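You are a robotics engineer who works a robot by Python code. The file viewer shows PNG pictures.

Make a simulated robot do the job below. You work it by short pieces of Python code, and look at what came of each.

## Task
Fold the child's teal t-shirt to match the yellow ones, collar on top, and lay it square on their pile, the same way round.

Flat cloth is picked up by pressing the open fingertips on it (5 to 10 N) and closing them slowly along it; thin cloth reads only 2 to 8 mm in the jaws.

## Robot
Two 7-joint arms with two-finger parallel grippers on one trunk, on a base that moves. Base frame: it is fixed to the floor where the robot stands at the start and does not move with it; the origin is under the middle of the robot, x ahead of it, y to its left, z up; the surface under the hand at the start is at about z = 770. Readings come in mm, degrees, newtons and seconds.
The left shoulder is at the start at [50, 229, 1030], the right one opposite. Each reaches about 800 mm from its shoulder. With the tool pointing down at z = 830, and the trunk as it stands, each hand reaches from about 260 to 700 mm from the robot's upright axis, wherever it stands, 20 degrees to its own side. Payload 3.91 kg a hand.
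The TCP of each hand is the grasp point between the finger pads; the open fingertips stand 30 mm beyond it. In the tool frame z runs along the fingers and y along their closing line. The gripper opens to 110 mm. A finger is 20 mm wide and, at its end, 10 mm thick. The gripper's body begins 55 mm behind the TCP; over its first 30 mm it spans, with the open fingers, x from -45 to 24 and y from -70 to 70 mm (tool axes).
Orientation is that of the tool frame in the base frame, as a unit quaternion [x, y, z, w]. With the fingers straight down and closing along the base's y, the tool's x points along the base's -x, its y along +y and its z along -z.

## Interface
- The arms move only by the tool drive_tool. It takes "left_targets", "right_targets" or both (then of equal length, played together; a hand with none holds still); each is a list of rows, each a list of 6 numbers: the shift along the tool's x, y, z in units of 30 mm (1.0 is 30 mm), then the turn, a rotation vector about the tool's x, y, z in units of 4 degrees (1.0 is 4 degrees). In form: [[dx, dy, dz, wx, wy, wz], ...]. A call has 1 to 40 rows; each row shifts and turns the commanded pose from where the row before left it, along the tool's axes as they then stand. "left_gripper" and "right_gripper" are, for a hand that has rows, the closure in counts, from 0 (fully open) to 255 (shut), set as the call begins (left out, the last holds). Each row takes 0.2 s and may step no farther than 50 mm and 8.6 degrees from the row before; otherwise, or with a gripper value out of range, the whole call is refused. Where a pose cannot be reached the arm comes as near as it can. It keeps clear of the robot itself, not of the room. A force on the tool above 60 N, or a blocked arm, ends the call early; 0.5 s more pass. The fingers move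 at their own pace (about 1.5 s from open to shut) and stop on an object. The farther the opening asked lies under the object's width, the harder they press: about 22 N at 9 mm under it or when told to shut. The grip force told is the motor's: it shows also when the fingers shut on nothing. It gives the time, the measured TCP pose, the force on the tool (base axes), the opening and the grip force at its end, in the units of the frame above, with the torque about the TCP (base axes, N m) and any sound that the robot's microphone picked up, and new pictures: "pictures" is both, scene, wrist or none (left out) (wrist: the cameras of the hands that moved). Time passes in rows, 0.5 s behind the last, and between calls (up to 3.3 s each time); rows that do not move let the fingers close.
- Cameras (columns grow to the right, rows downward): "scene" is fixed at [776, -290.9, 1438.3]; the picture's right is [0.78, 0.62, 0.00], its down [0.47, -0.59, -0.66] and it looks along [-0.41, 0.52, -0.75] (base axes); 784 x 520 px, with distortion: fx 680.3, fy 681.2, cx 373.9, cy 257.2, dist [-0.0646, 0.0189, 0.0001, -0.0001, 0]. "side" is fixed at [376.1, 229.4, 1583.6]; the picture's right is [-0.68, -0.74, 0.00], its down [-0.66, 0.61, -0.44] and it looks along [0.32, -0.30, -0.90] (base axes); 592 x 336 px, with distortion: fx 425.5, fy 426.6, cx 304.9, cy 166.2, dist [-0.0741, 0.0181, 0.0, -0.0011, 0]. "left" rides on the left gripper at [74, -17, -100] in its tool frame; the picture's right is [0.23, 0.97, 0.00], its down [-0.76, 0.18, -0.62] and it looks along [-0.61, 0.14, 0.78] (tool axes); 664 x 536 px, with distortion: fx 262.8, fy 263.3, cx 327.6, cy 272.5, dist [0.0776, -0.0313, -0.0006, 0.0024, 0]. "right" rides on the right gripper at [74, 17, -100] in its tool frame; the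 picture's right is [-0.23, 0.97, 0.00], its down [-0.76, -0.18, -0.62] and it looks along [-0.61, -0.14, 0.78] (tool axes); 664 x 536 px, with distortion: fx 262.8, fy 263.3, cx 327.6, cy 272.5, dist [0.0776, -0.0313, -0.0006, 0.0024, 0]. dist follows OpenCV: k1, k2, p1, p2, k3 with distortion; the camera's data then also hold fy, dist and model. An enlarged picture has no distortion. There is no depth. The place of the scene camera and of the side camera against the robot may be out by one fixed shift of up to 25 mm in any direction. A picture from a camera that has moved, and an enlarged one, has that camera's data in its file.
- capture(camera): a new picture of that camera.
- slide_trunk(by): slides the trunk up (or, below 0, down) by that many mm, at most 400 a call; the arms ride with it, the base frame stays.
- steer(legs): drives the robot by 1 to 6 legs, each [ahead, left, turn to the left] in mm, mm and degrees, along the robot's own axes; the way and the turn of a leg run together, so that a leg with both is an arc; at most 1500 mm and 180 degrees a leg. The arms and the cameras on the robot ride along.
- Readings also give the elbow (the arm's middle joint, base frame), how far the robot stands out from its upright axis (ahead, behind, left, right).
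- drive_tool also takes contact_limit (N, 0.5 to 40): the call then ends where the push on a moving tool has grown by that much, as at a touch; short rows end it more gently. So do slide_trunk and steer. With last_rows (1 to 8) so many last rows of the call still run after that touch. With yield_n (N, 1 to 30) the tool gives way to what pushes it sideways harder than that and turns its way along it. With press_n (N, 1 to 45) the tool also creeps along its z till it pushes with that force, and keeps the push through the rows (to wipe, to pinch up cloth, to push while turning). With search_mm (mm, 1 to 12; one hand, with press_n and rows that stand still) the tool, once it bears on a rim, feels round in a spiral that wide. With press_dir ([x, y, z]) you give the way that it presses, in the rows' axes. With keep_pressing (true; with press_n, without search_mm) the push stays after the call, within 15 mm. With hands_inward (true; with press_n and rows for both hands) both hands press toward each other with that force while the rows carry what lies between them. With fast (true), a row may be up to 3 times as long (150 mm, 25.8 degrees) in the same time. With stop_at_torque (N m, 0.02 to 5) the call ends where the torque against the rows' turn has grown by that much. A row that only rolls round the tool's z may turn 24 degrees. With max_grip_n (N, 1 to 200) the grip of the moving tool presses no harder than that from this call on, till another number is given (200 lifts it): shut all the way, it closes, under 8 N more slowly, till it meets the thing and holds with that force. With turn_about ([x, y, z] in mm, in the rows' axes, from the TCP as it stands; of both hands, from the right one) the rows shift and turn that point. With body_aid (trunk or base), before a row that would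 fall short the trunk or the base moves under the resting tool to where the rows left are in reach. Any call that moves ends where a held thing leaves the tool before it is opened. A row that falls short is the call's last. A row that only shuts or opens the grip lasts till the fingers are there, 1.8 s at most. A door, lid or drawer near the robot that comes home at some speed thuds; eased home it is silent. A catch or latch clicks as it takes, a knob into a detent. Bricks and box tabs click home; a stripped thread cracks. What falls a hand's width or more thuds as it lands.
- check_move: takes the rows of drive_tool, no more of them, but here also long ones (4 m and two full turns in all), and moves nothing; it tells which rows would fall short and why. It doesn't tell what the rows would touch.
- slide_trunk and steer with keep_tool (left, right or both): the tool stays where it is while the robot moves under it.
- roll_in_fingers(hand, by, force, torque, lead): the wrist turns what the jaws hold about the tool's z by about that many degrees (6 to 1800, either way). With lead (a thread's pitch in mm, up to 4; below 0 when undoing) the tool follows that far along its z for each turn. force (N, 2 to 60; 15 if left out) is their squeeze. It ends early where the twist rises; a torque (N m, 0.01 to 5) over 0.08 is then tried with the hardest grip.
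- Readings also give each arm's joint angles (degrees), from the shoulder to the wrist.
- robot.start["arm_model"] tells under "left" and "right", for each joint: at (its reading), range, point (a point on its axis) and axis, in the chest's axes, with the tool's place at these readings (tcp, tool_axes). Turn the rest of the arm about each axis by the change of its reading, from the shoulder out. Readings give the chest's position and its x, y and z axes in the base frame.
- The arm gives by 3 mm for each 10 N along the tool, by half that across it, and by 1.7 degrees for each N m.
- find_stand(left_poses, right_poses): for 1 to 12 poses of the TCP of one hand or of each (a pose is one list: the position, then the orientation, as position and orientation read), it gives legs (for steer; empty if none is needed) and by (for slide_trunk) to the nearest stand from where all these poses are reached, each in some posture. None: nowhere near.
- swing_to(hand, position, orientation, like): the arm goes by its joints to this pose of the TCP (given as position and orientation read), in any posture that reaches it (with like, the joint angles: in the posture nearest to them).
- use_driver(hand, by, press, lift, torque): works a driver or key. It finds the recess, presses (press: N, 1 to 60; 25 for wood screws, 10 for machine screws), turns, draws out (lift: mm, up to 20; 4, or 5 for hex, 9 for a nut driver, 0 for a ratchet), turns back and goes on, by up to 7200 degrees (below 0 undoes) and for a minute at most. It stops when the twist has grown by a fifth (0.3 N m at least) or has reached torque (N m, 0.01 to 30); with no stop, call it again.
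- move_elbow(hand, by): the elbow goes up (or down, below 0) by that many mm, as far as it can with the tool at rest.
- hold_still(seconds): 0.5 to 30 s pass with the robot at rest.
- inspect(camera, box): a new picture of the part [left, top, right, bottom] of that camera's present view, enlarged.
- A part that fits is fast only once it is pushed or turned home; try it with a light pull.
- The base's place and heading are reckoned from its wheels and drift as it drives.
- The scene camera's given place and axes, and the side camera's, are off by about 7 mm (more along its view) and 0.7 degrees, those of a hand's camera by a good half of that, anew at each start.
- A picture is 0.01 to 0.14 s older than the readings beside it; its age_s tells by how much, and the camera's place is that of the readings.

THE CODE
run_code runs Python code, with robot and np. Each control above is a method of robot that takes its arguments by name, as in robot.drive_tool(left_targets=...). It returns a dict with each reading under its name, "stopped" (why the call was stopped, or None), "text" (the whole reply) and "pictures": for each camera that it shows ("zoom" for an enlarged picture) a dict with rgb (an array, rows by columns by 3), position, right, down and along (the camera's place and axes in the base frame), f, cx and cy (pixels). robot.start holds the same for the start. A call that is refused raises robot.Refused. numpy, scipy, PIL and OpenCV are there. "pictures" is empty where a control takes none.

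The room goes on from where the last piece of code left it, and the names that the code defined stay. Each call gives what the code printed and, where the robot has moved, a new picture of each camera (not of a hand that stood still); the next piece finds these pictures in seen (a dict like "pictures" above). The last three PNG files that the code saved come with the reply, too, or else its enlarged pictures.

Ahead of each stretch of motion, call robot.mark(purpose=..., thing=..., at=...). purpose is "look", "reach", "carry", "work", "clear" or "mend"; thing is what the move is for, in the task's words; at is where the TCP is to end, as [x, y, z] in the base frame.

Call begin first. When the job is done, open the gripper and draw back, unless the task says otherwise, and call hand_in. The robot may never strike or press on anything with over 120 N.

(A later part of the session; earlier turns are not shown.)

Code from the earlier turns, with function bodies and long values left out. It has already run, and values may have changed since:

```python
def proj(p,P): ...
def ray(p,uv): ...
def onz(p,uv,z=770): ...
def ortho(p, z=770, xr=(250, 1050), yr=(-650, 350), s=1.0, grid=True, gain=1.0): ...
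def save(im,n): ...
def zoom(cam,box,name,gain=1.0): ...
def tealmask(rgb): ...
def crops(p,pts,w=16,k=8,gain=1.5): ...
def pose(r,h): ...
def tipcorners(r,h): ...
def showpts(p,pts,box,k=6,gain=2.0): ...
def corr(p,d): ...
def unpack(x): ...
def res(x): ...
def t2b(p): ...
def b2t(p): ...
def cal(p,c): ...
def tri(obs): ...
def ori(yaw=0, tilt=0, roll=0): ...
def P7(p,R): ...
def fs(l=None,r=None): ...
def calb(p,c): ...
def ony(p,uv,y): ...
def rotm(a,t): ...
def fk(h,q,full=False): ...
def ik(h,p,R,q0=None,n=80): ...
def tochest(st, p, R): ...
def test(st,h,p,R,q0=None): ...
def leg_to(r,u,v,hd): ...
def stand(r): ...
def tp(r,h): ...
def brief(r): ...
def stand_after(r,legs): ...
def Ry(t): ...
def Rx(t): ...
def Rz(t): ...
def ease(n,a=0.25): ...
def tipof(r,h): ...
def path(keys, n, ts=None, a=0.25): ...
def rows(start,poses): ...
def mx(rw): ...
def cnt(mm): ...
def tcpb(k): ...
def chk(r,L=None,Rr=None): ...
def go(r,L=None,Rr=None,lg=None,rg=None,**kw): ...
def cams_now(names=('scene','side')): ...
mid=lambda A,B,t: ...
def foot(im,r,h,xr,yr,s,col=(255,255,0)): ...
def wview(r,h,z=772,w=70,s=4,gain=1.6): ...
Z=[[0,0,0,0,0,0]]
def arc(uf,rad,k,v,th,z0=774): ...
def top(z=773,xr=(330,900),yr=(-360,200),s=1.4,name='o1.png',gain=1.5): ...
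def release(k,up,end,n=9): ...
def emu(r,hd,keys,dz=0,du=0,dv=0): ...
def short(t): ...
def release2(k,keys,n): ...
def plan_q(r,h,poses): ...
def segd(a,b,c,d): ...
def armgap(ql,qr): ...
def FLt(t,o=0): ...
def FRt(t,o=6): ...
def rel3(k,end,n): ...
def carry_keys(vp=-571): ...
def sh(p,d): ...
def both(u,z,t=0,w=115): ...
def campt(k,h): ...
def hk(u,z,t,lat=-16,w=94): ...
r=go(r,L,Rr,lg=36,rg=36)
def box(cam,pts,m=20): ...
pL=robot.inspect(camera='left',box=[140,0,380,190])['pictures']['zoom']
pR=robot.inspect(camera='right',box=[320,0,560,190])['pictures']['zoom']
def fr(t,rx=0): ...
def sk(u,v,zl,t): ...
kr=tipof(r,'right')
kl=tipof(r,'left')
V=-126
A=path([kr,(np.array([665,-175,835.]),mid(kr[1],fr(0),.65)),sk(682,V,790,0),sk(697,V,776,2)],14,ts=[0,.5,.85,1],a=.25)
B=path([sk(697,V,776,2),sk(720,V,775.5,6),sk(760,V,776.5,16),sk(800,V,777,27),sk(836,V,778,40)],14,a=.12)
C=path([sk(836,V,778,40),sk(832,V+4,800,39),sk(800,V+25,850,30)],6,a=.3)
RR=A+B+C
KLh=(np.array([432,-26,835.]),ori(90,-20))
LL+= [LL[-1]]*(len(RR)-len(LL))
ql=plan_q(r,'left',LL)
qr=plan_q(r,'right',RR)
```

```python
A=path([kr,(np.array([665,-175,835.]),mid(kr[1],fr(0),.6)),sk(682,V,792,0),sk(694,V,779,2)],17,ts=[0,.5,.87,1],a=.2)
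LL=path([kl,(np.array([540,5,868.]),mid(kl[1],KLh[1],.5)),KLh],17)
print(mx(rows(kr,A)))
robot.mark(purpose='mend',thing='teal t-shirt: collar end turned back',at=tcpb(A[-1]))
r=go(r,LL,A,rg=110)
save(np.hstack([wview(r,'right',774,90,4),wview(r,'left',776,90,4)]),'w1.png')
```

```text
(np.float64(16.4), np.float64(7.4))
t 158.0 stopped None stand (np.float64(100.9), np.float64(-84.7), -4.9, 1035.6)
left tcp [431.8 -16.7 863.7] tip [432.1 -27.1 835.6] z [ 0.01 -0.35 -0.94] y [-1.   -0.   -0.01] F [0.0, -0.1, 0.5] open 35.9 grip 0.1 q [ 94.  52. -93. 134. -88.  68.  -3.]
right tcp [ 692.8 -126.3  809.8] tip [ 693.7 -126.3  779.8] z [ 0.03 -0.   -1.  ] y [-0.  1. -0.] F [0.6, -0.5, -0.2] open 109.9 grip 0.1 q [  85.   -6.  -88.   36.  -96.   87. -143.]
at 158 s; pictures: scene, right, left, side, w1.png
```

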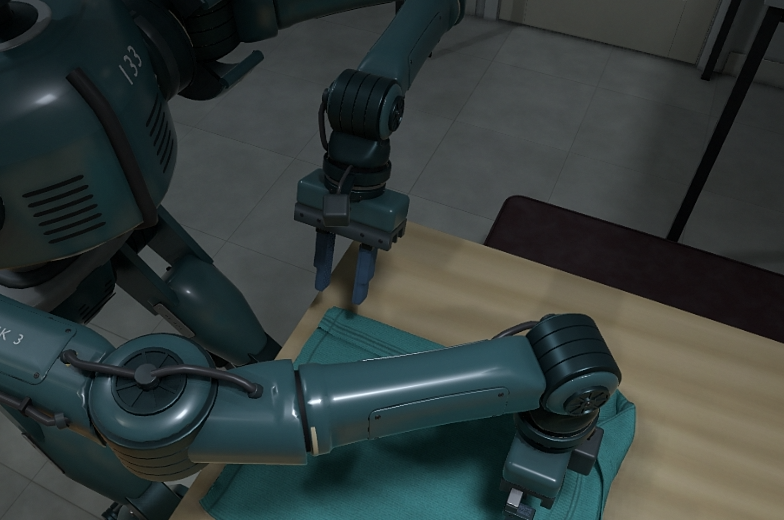

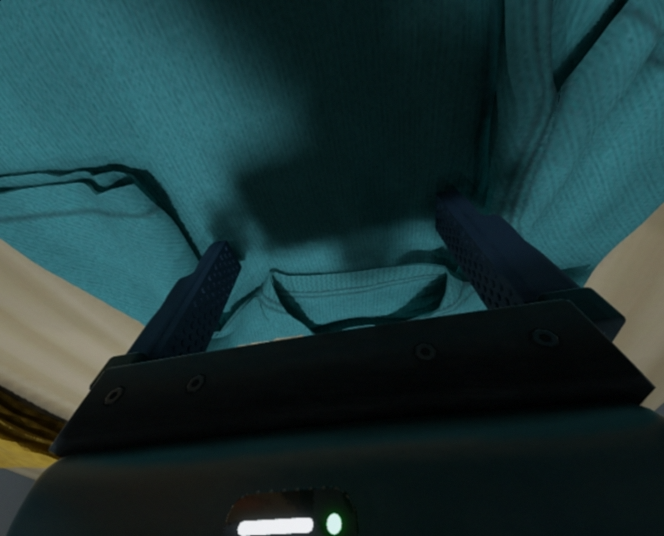

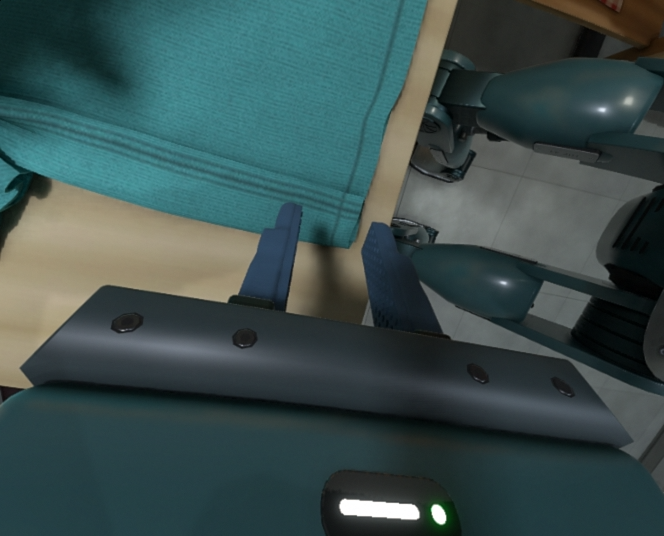

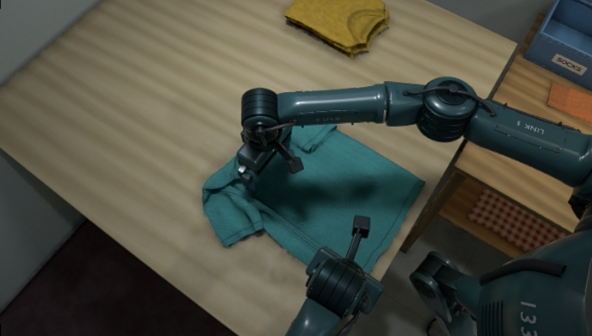

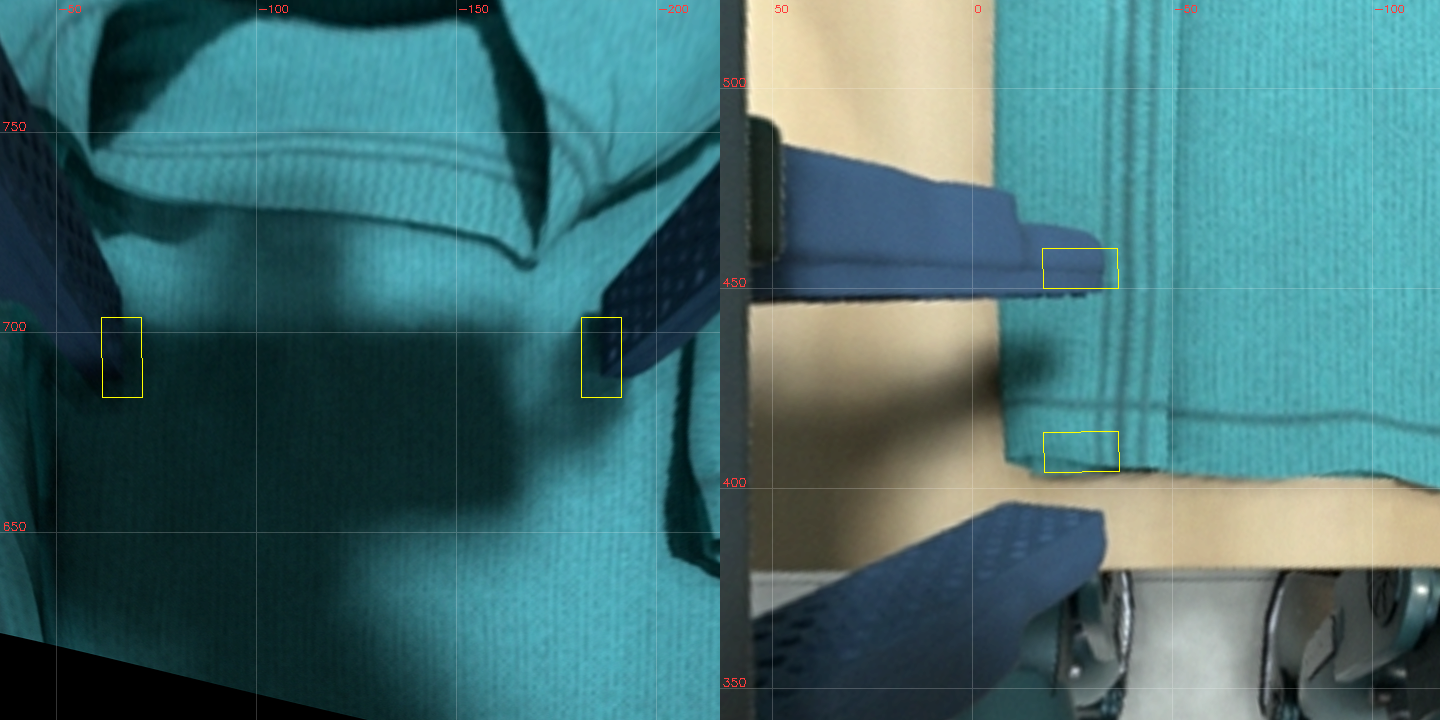

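```python
kr=tipof(r,'right')
B=path([kr,sk(706,V,776.5,4),sk(722,V,775.5,7),sk(760,V,776.5,16),sk(800,V,777,27),sk(836,V,778,40)],16,a=.12)
C=path([sk(836,V,778,40),sk(832,V+4,800,39),sk(800,V+25,850,30)],6,a=.3)
print(mx(rows(kr,B+C)), short(chk(r,None,B+C)))
robot.mark(purpose='mend',thing='teal t-shirt: brush the collar end flat',at=tcpb(C[-1]))
r=go(r,None,B+C)
c=top(773,(330,900),(-380,200),1.4)
```

```text
(np.float64(20.4), np.float64(3.7)) every row is in reach
t 162.9 stopped None stand (np.float64(100.9), np.float64(-84.7), -4.9, 1035.6)
left tcp [432.  -16.5 863.7] tip [432.1 -26.9 835.6] z [ 0.01 -0.35 -0.94] y [-1. -0. -0.] F [0.2, -0.6, -0.1] open 35.9 grip 0.0 q [ 94.  52. -93. 134. -88.  68.  -3.]
right tcp [ 785.3 -101.4  880.5] tip [ 800.5 -101.3  854.6] z [ 0.51  0.   -0.86] y [0. 1. 0.] F [-0.1, 0.7, 0.0] open 109.9 grip 0.0 q [  92.  -12.  -92.   28. -106.   66. -140.]
at 163 s; pictures: scene, right, side, o1.png
```

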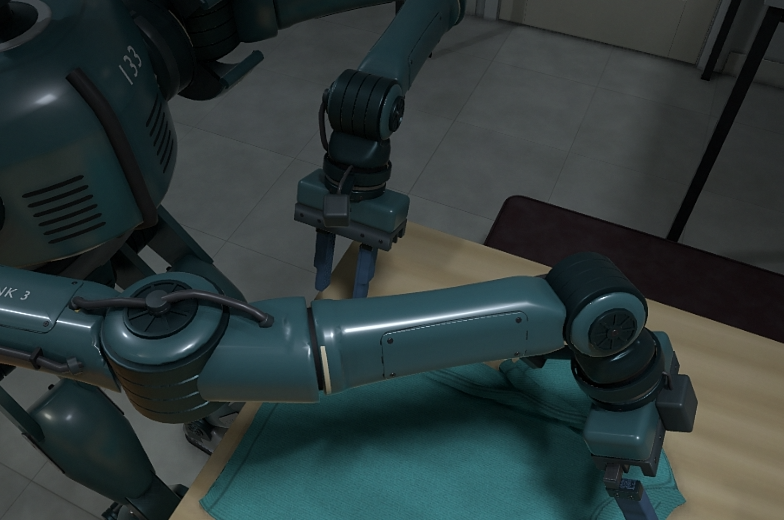

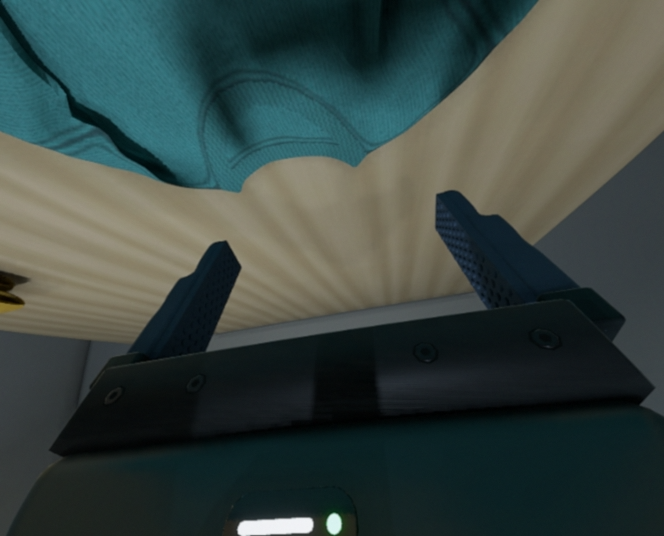

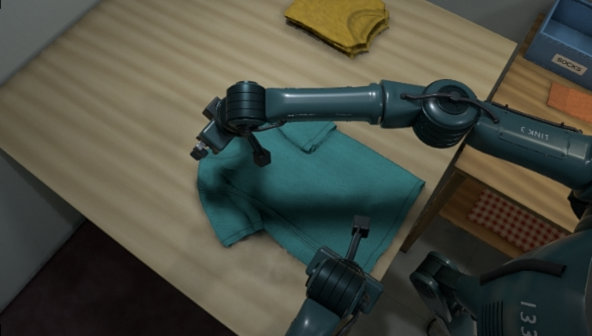

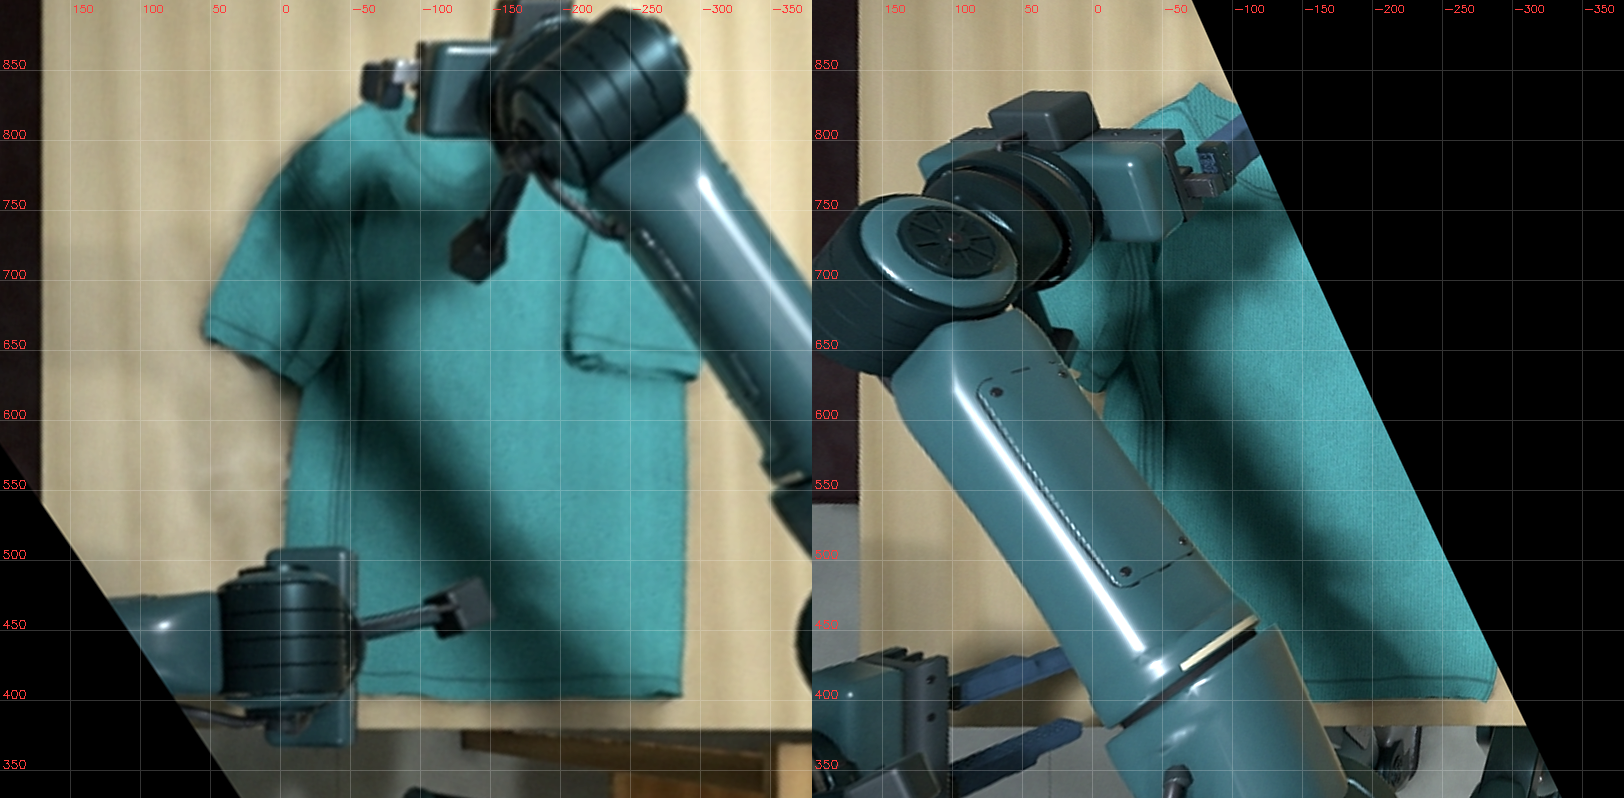

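```python
cr=cal(robot.capture(camera='right')['pictures']['right'],'right')
save(ortho(cr,774,(680,900),(-300,80),3,gain=1.8),'w1.png')
zoom('side',[170,100,330,260],'z2.png',1.5)
```

```text
at 163 s; pictures: w1.png, z2.png
```

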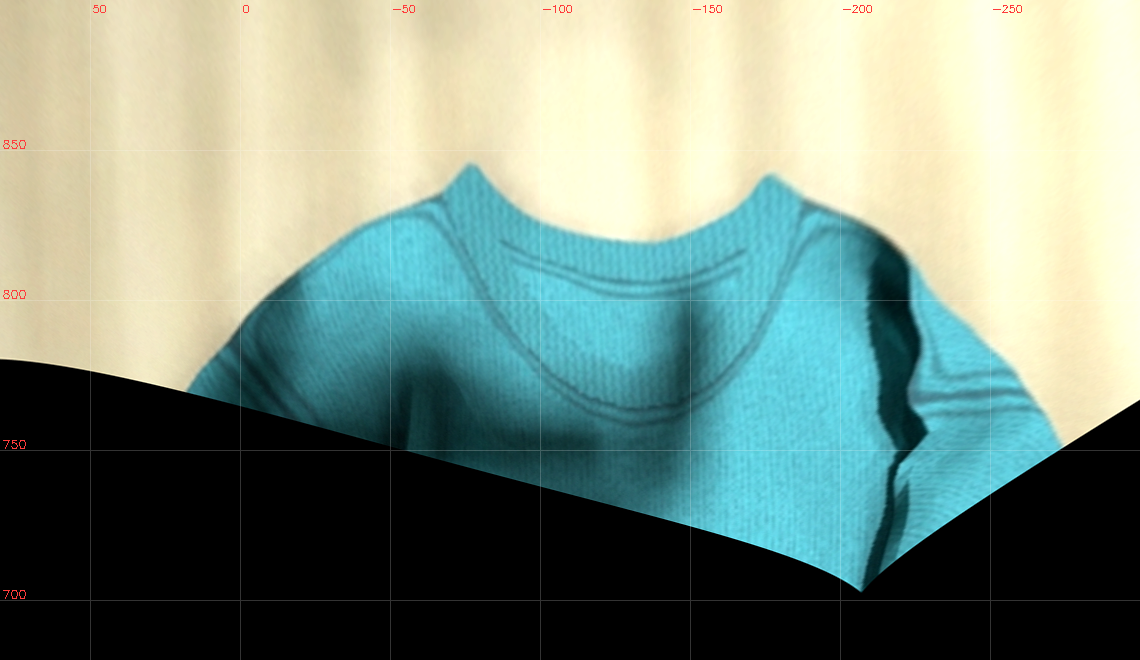

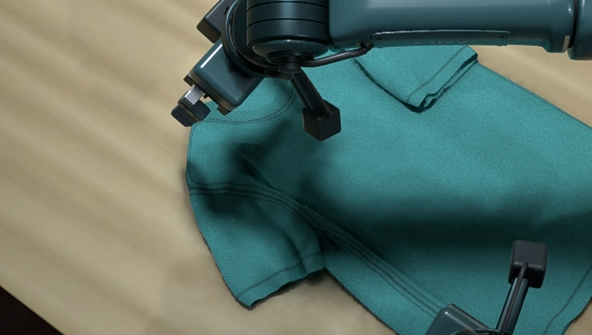

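```python
kr=tipof(r,'right')
KRh=(np.array([672,22,828.]),ori(25,14))
A=path([kr,(np.array([735,-35,850.]),mid(kr[1],KRh[1],.5)),KRh],10)
print(mx(rows(kr,A)), short(chk(r,None,A)))
KRp=(np.array([672,22,776.]),ori(25,14))
print(short(chk(r,None,A+path([KRh,KRp],4))))
qr=plan_q(r,'right',A+path([KRh,KRp],4)); qL=np.array(r['left_joint angles'])
print([armgap(qL,b[0]) for b in qr]); print(np.round(qr[-1][0]), robot.start['arm_model']['right']['range'])
print([round(float(np.linalg.norm(campt(tipof(r,'left'),'left')-campt(b,'right')))) for b in A])
```

```text
(np.float64(23.0), np.float64(4.1)) every row is in reach
every row is in reach
[257, 252, 244, 234, 223, 211, 198, 186, 178, 175, 173, 169, 166, 164]
[  85.  -18.  -92.   40. -100.   74. -151.] [[-66.0, 170.0], [-23.0, 147.0], [-147.0, 147.0], [2.0, 144.0], [-164.0, 164.0], [-115.0, 115.0], [-172.0, 172.0]]
[215, 205, 190, 176, 163, 151, 142, 135, 132, 131]
at 163 s; pictures: scene, side
```

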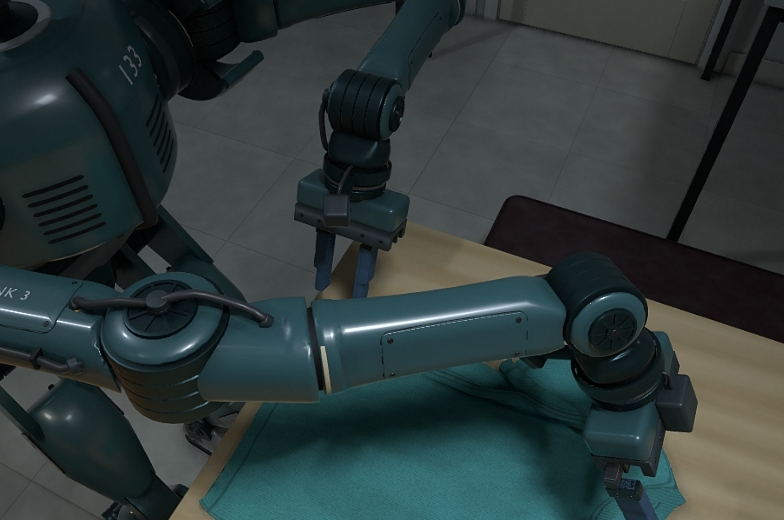

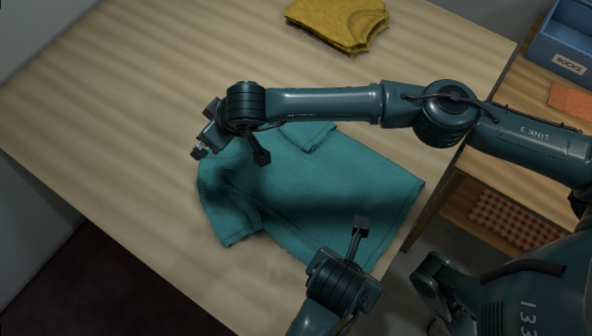

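```python
robot.mark(purpose='reach',thing='teal t-shirt: left sleeve',at=tcpb(KRp))
r=go(r,None,A,rg=36)
cr=cal(robot.capture(camera='right')['pictures']['right'],'right')
xr,yr,s=(570,810),(-130,110),3.2
save(foot(ortho(cr,774,xr,yr,s,gain=1.8),r,'right',xr,yr,s),'w1.png')
```

```text
t 165.3 stopped None stand (np.float64(100.9), np.float64(-84.7), -4.9, 1035.6)
left tcp [432.  -16.5 863.7] tip [432.1 -26.9 835.6] z [ 0.01 -0.35 -0.94] y [-1. -0. -0.] F [0.1, 0.1, -0.4] open 35.9 grip 0.1 q [ 94.  52. -93. 134. -88.  68.  -3.]
right tcp [662.8  18.3 857.2] tip [669.4  21.3 828.1] z [ 0.22  0.1  -0.97] y [-0.42  0.91 -0.  ] F [0.4, -0.1, 0.8] open 36.0 grip 0.1 q [  90.  -18.  -89.   39.  -97.   78. -152.]
at 165 s; pictures: scene, right, side, w1.png
```

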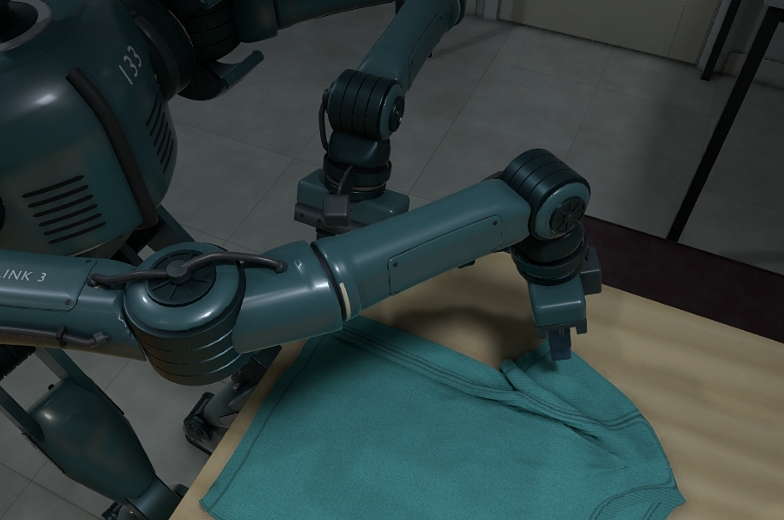

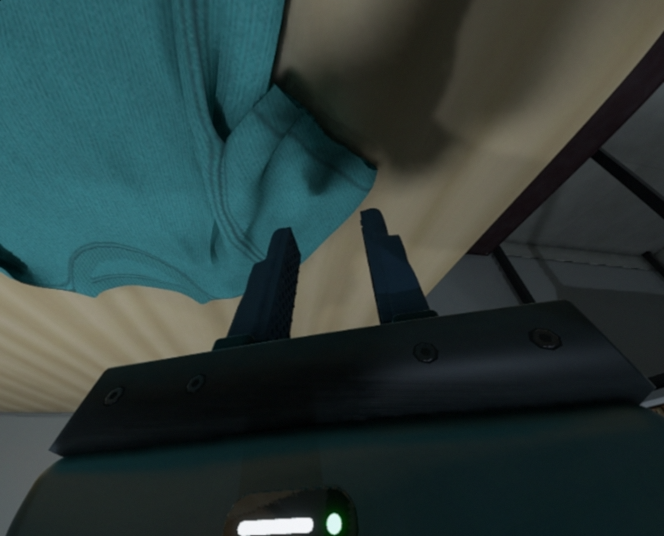

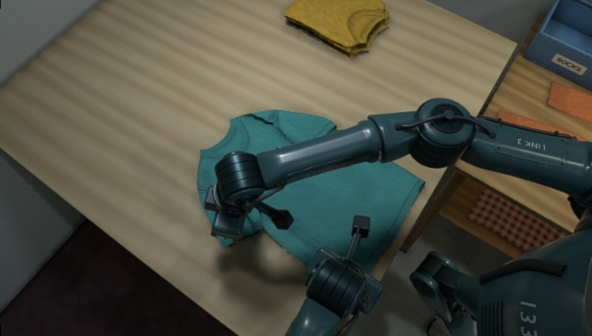

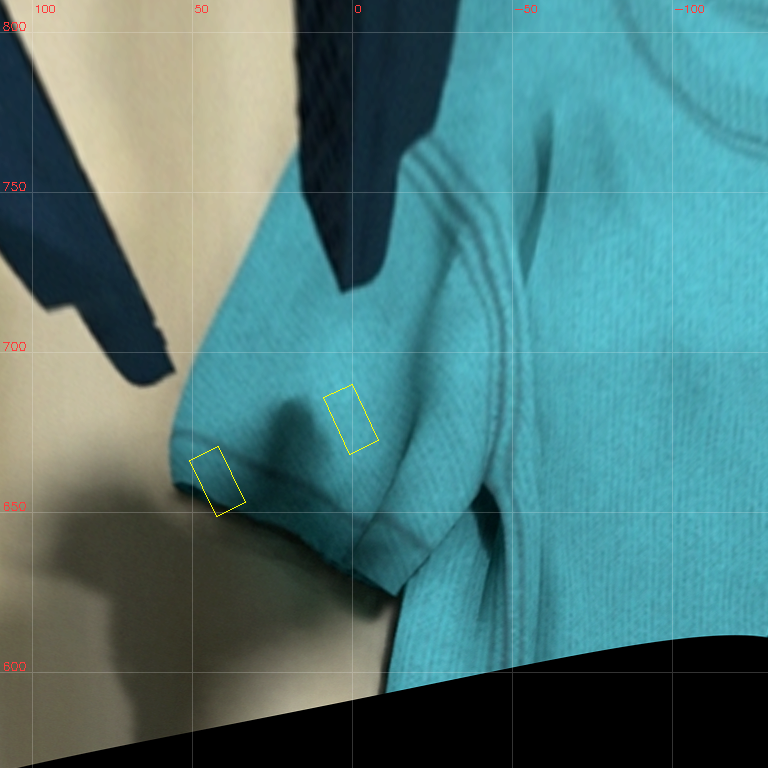

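```python
kl=tipof(r,'left'); kr=tipof(r,'right')
KLp=(np.array([434,-34,783.]),ori(90,-17)); KRp=(np.array([662,23,779.]),ori(25,13))
LL=path([kl,KLp],6); RR=path([kr,KRp],6)
print(short(chk(r,LL,RR)))
ql=plan_q(r,'left',LL); qr=plan_q(r,'right',RR); print([armgap(a[0],b[0]) for a,b in zip(ql,qr)])
robot.mark(purpose='reach',thing='teal t-shirt: left sleeve and left hem corner',at=tcpb(KRp))
r=go(r,LL,RR,lg=31,rg=34)
r=robot.drive_tool(left_targets=Z*5,right_targets=Z*5,press_n=7); brief(r)
save(np.hstack([wview(r,'right',774,60,5),wview(r,'left',776,60,5)]),'w1.png')
```

```text
every row is in reach
[173, 170, 167, 163, 160, 159]
t 166.8 stopped None stand (np.float64(100.9), np.float64(-84.7), -4.9, 1035.6)
left tcp [432.5 -25.4 809.2] tip [432.3 -34.3 780.5] z [-0.01 -0.29 -0.96] y [-1.    0.    0.01] F [-0.8, -0.3, 0.9] open 31.0 grip 0.0 q [ 88.  47. -98. 131. -96.  67.  -1.]
right tcp [657.2  19.9 809.7] tip [663.3  22.7 780.5] z [ 0.2   0.1  -0.97] y [-0.42  0.91  0.  ] F [0.1, -0.8, 0.4] open 33.8 grip 0.0 q [  86.  -19.  -92.   39.  -99.   75. -151.]
t 168.0 stopped None stand (np.float64(100.9), np.float64(-84.7), -4.9, 1036.2)
left tcp [433.3 -25.9 806.4] tip [433.1 -34.7 777.7] z [-0.   -0.29 -0.96] y [-1.  0.  0.] F [-0.3, 1.6, 6.8] open 31.0 grip 0.0 q [ 88.  46. -98. 130. -98.  66.  -1.]
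right tcp [657.3  20.9 804.2] tip [663.5  23.6 775. ] z [ 0.2   0.09 -0.97] y [-0.42  0.91 -0.  ] F [-1.2, -1.1, 8.2] open 33.7 grip 0.0 q [  85.  -20.  -92.   38.  -99.   74. -152.]
at 168 s; pictures: scene, right, left, side, w1.png
```

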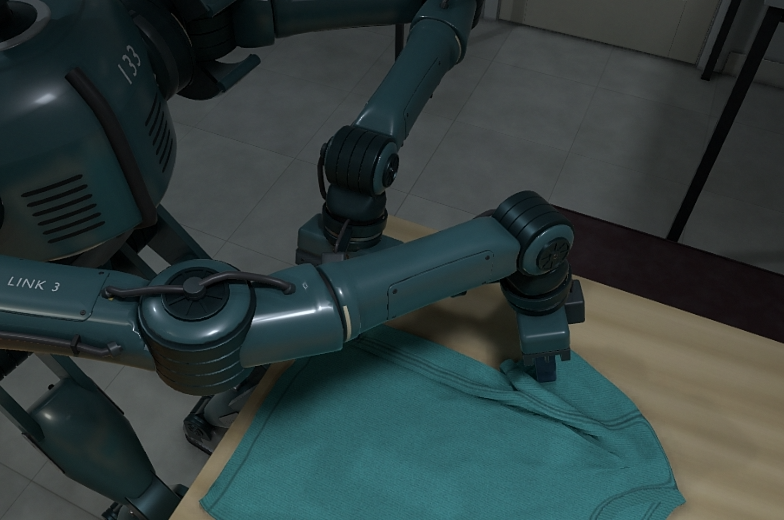

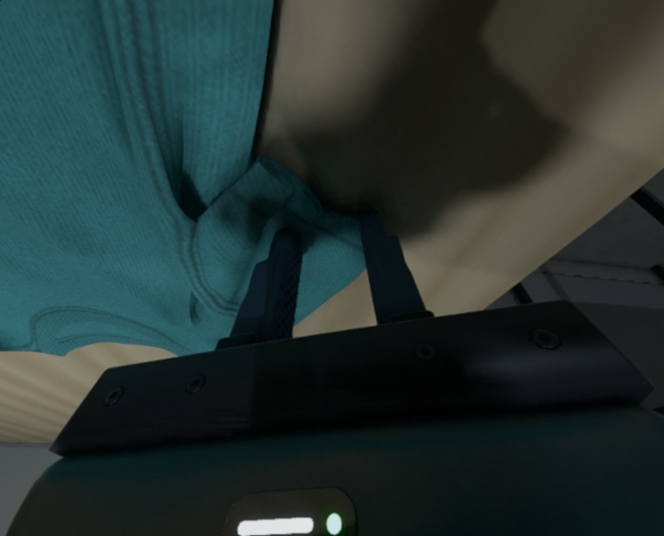

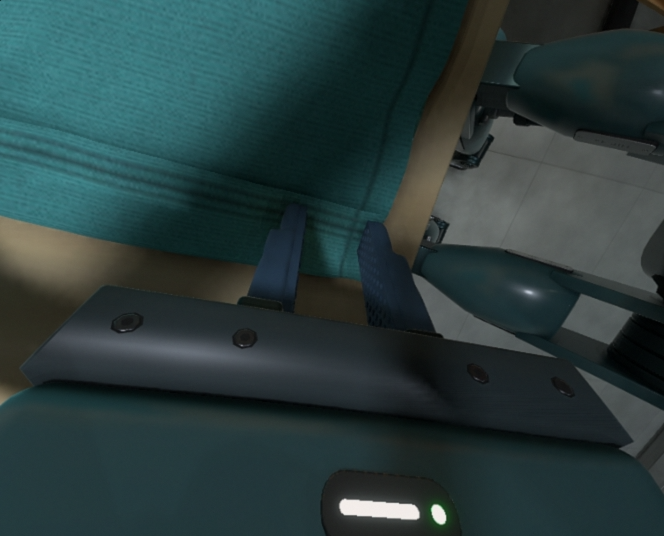

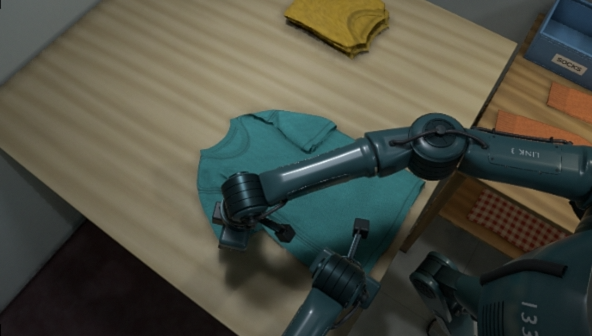

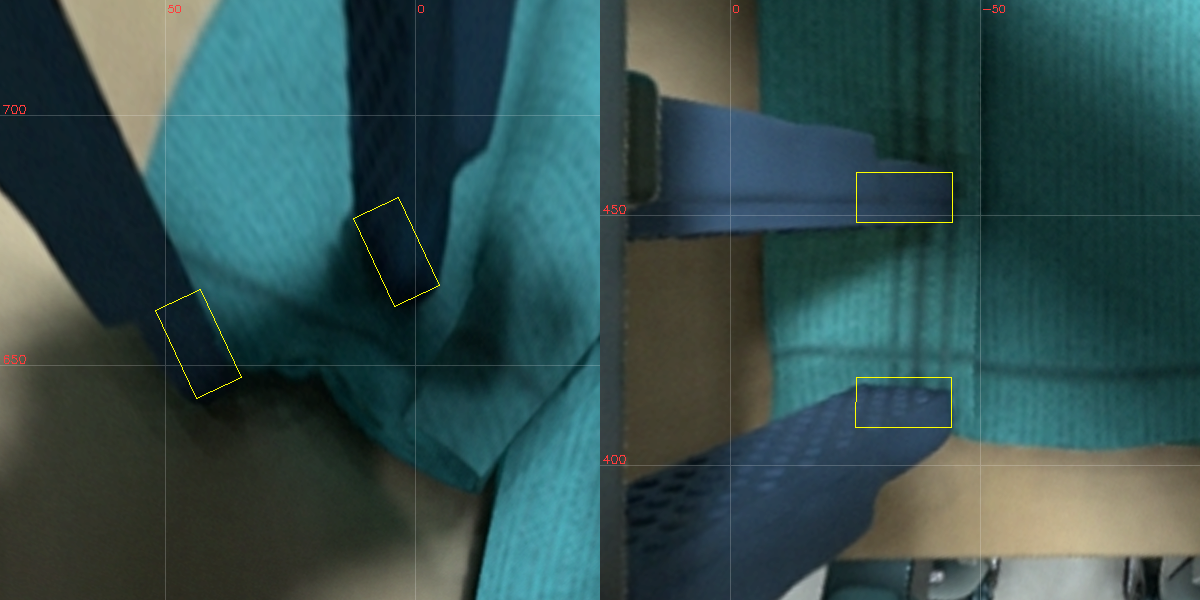

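```python
r=robot.drive_tool(left_targets=Z*6,right_targets=Z*6,left_gripper=255,right_gripper=255,press_n=7,max_grip_n=22); brief(r)
save(np.hstack([wview(r,'right',774,60,5),wview(r,'left',776,60,5)]),'w1.png')
```

```text
t 174.2 stopped None stand (np.float64(100.9), np.float64(-84.7), -4.9, 1036.0)
left tcp [432.8 -27.4 804.8] tip [432.8 -36.3 776.2] z [-0.   -0.3  -0.95] y [-1.    0.01  0.  ] F [-1.0, 0.2, 6.6] open 5.4 grip 4.6 q [ 88.  46. -98. 130. -98.  66.  -1.]
right tcp [659.2  20.9 802.7] tip [665.3  23.7 773.4] z [ 0.2   0.09 -0.98] y [-0.42  0.91 -0.  ] F [1.3, -0.8, 7.1] open 4.7 grip 3.1 q [  85.  -20.  -92.   37.  -99.   75. -152.]
at 174 s; pictures: scene, right, left, side, w1.png
```

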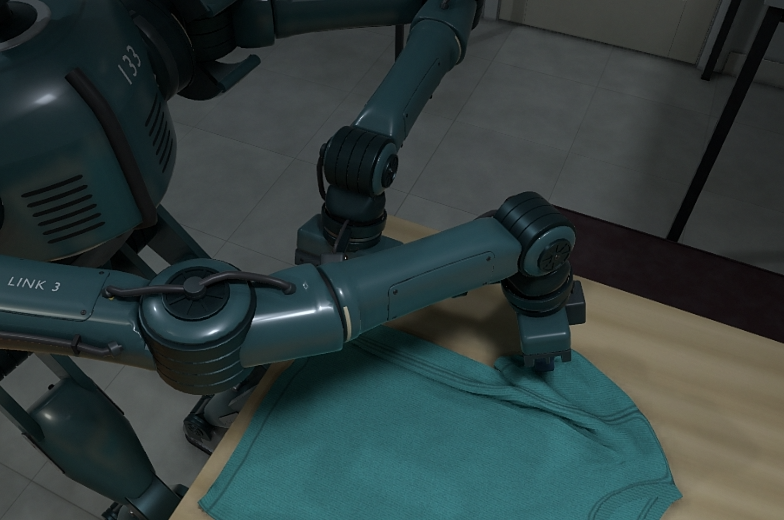

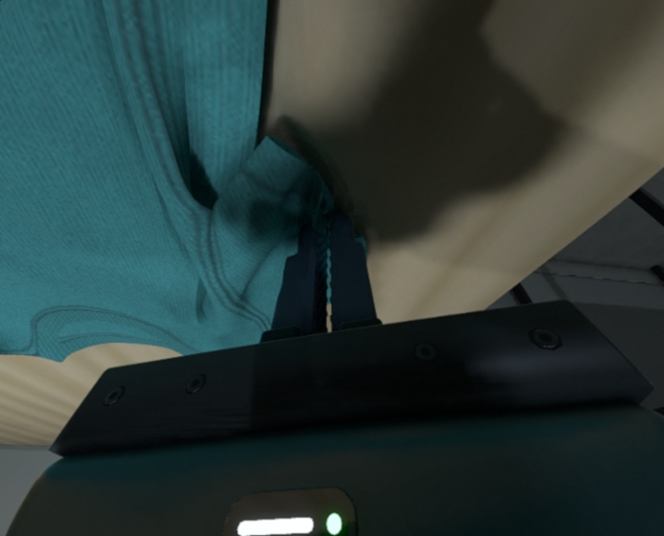

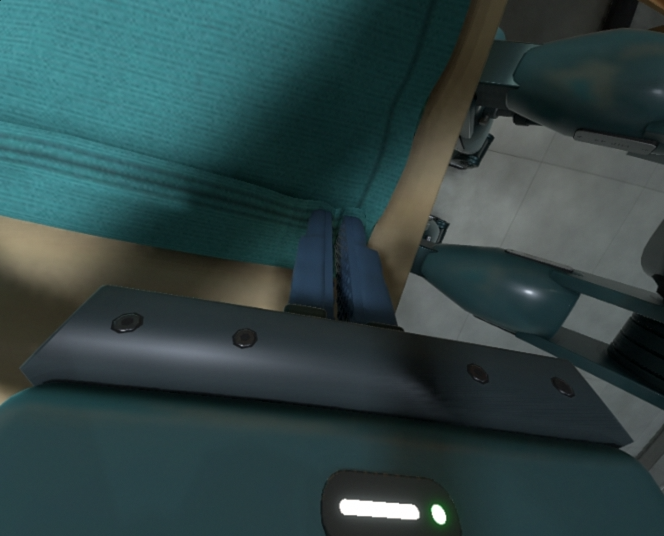

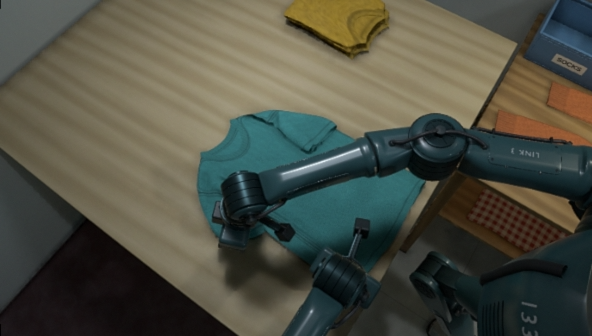

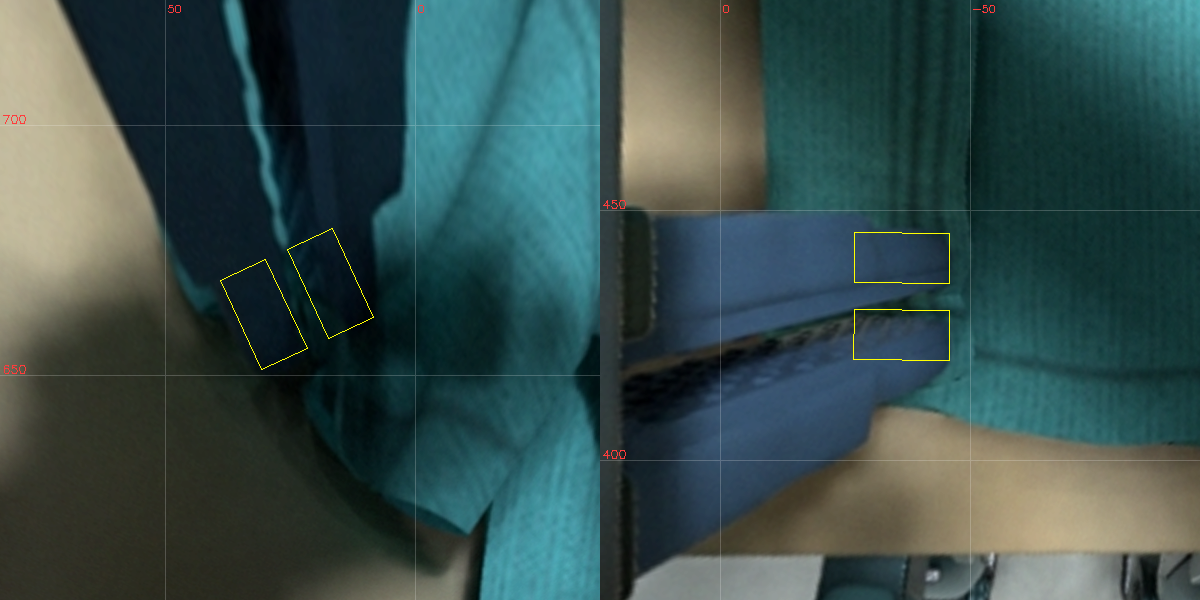

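```python
kl=tipof(r,'left'); kr=tipof(r,'right')
Rap=(np.array([714,-28,880.]),fr(16,14)); Rend=(np.array([718,-162,791.]),fr(14,38))
Lap=(np.array([432,-35,813.]),ori(90,-15)); Lend=(np.array([431,-87,785.]),ori(90,-4))
RR=path([kr,(np.array([672,26,805.]),mid(kr[1],Rap[1],.2)),(np.array([697,14,855.]),mid(kr[1],Rap[1],.65)),Rap],11)
LL=path([kl,(np.array([432,-31,795.]),mid(kl[1],Lap[1],.5)),Lap],11)
RR2=path([Rap,(np.array([718,-105,858.]),fr(15,28)),(np.array([718,-148,818.]),fr(14,35)),Rend],11)
LL2=path([Lap,(np.array([431,-64,808.]),mid(Lap[1],Lend[1],.5)),Lend],11)
print(short(chk(r,LL+LL2,RR+RR2)), mx(rows(kr,RR+RR2)))
ql=plan_q(r,'left',LL+LL2); qr=plan_q(r,'right',RR+RR2); print([armgap(a[0],b[0]) for a,b in zip(ql,qr)])
print([round(float(np.linalg.norm(campt(a,'left')-campt(b,'right')))) for a,b in zip(LL+LL2,RR+RR2)])
robot.mark(purpose='work',thing='teal t-shirt: fold the left side in',at=tcpb(Rend))
r=go(r,LL,RR)
```

```text
every row is in reach (np.float64(22.4), np.float64(3.9))
[159, 162, 167, 174, 182, 191, 199, 210, 222, 230, 233, 236, 244, 257, 269, 280, 286, 290, 293, 294, 295, 295]
[132, 132, 132, 135, 139, 145, 149, 151, 151, 151, 151, 151, 149, 148, 149, 150, 151, 155, 159, 162, 164, 165]
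t 176.8 stopped None stand (np.float64(100.9), np.float64(-84.7), -4.9, 1035.8)
left tcp [432.5 -26.7 838.6] tip [432.5 -34.3 809.6] z [ 0.   -0.26 -0.97] y [-1. -0. -0.] F [-0.2, 0.3, 0.6] open 2.0 grip 21.3 q [ 92.  45. -95. 131. -92.  72.   1.]
right tcp [705.  -32.9 902.8] tip [713.  -25.8 874.8] z [ 0.27  0.24 -0.93] y [-0.    0.97  0.25] F [-0.5, 0.7, 0.0] open 3.0 grip 22.1 q [  93.   -8.  -84.   44.  -94.   75. -131.]
at 177 s; pictures: scene, right, left, side
```

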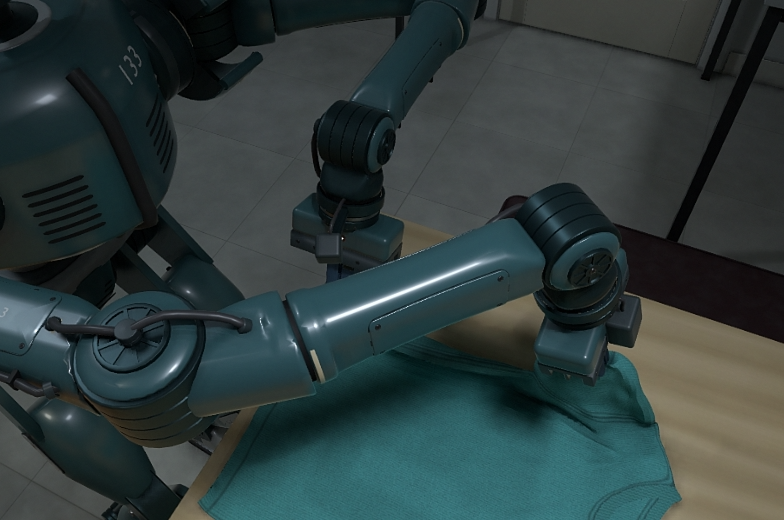

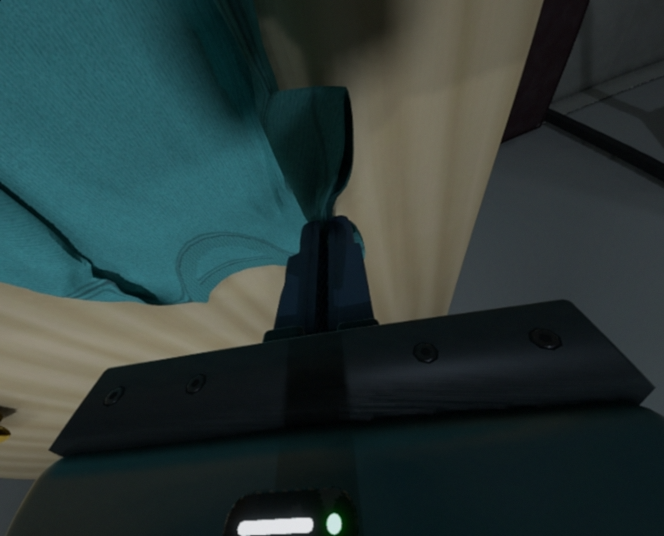

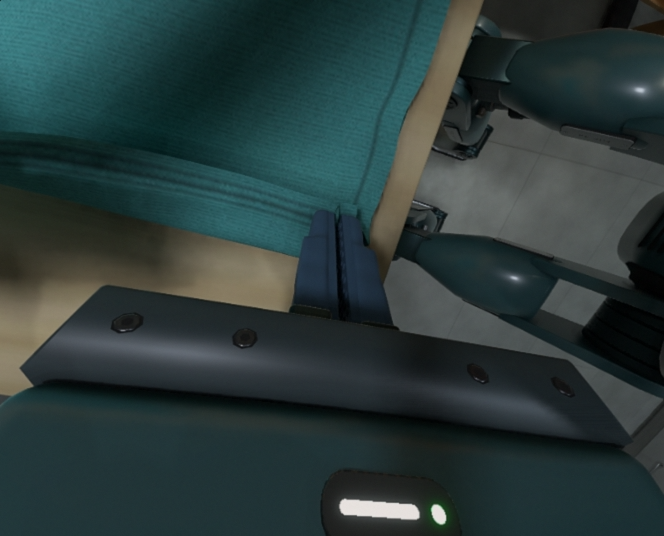

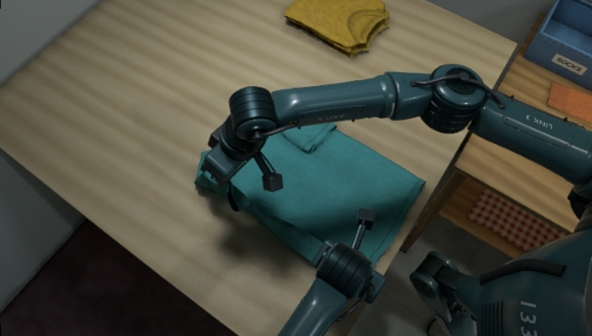

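```python
zoom('left',[220,100,440,280],'z1.png',1.8)
zoom('side',[190,130,400,300],'z2.png',1.7)
```

```text
at 177 s; pictures: z1.png, z2.png
```

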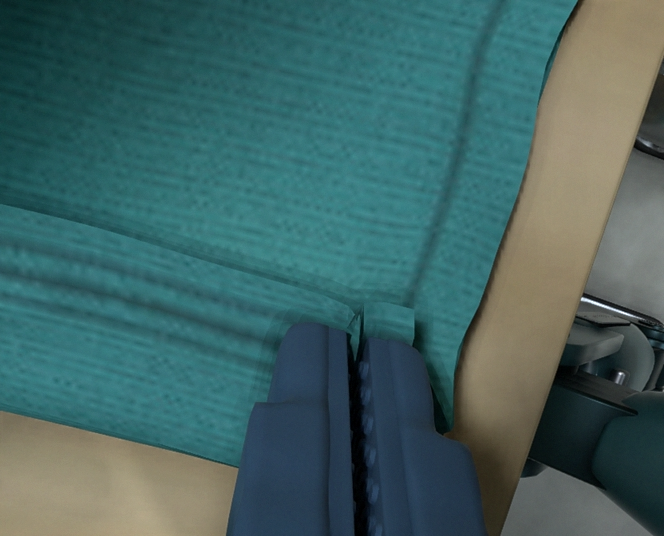

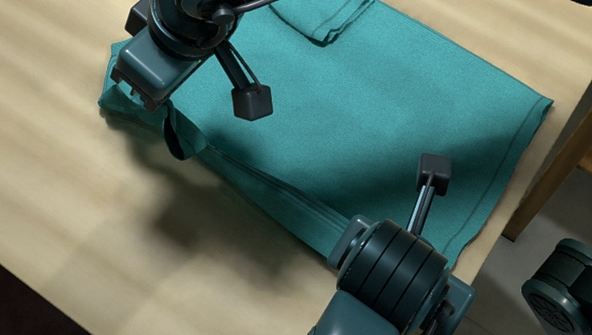

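```python
kl=tipof(r,'left'); kr=tipof(r,'right')
Rend=(np.array([717,-161,791.]),fr(14,38)); Lend=(np.array([431,-88,784.]),ori(90,-6))
RR2=path([kr,(np.array([717,-100,858.]),fr(15,27)),(np.array([717,-146,820.]),fr(14,35)),Rend],12)
LL2=path([kl,(np.array([431,-64,807.]),mid(kl[1],Lend[1],.5)),Lend],12)
r=go(r,LL2,RR2)
c=top(775,(330,900),(-380,200),1.4)
```

```text
t 179.9 stopped None stand (np.float64(100.9), np.float64(-84.7), -4.9, 1037.7)
left tcp [432.  -84.7 813.6] tip [432.  -87.8 783.8] z [-0.   -0.1  -0.99] y [-1. -0.  0.] F [1.1, 0.2, -0.2] open 2.0 grip 21.8 q [ 92.  26. -98. 121. -94.  77.  10.]
right tcp [ 710.2 -180.5  814.5] tip [ 717.6 -162.5  791.7] z [ 0.25  0.6  -0.76] y [-0.    0.79  0.62] F [-0.6, 0.5, -0.4] open 2.7 grip 22.3 q [  73.   22.  -73.   62.  -83.   59. -149.]
at 180 s; pictures: scene, right, left, side, o1.png
```

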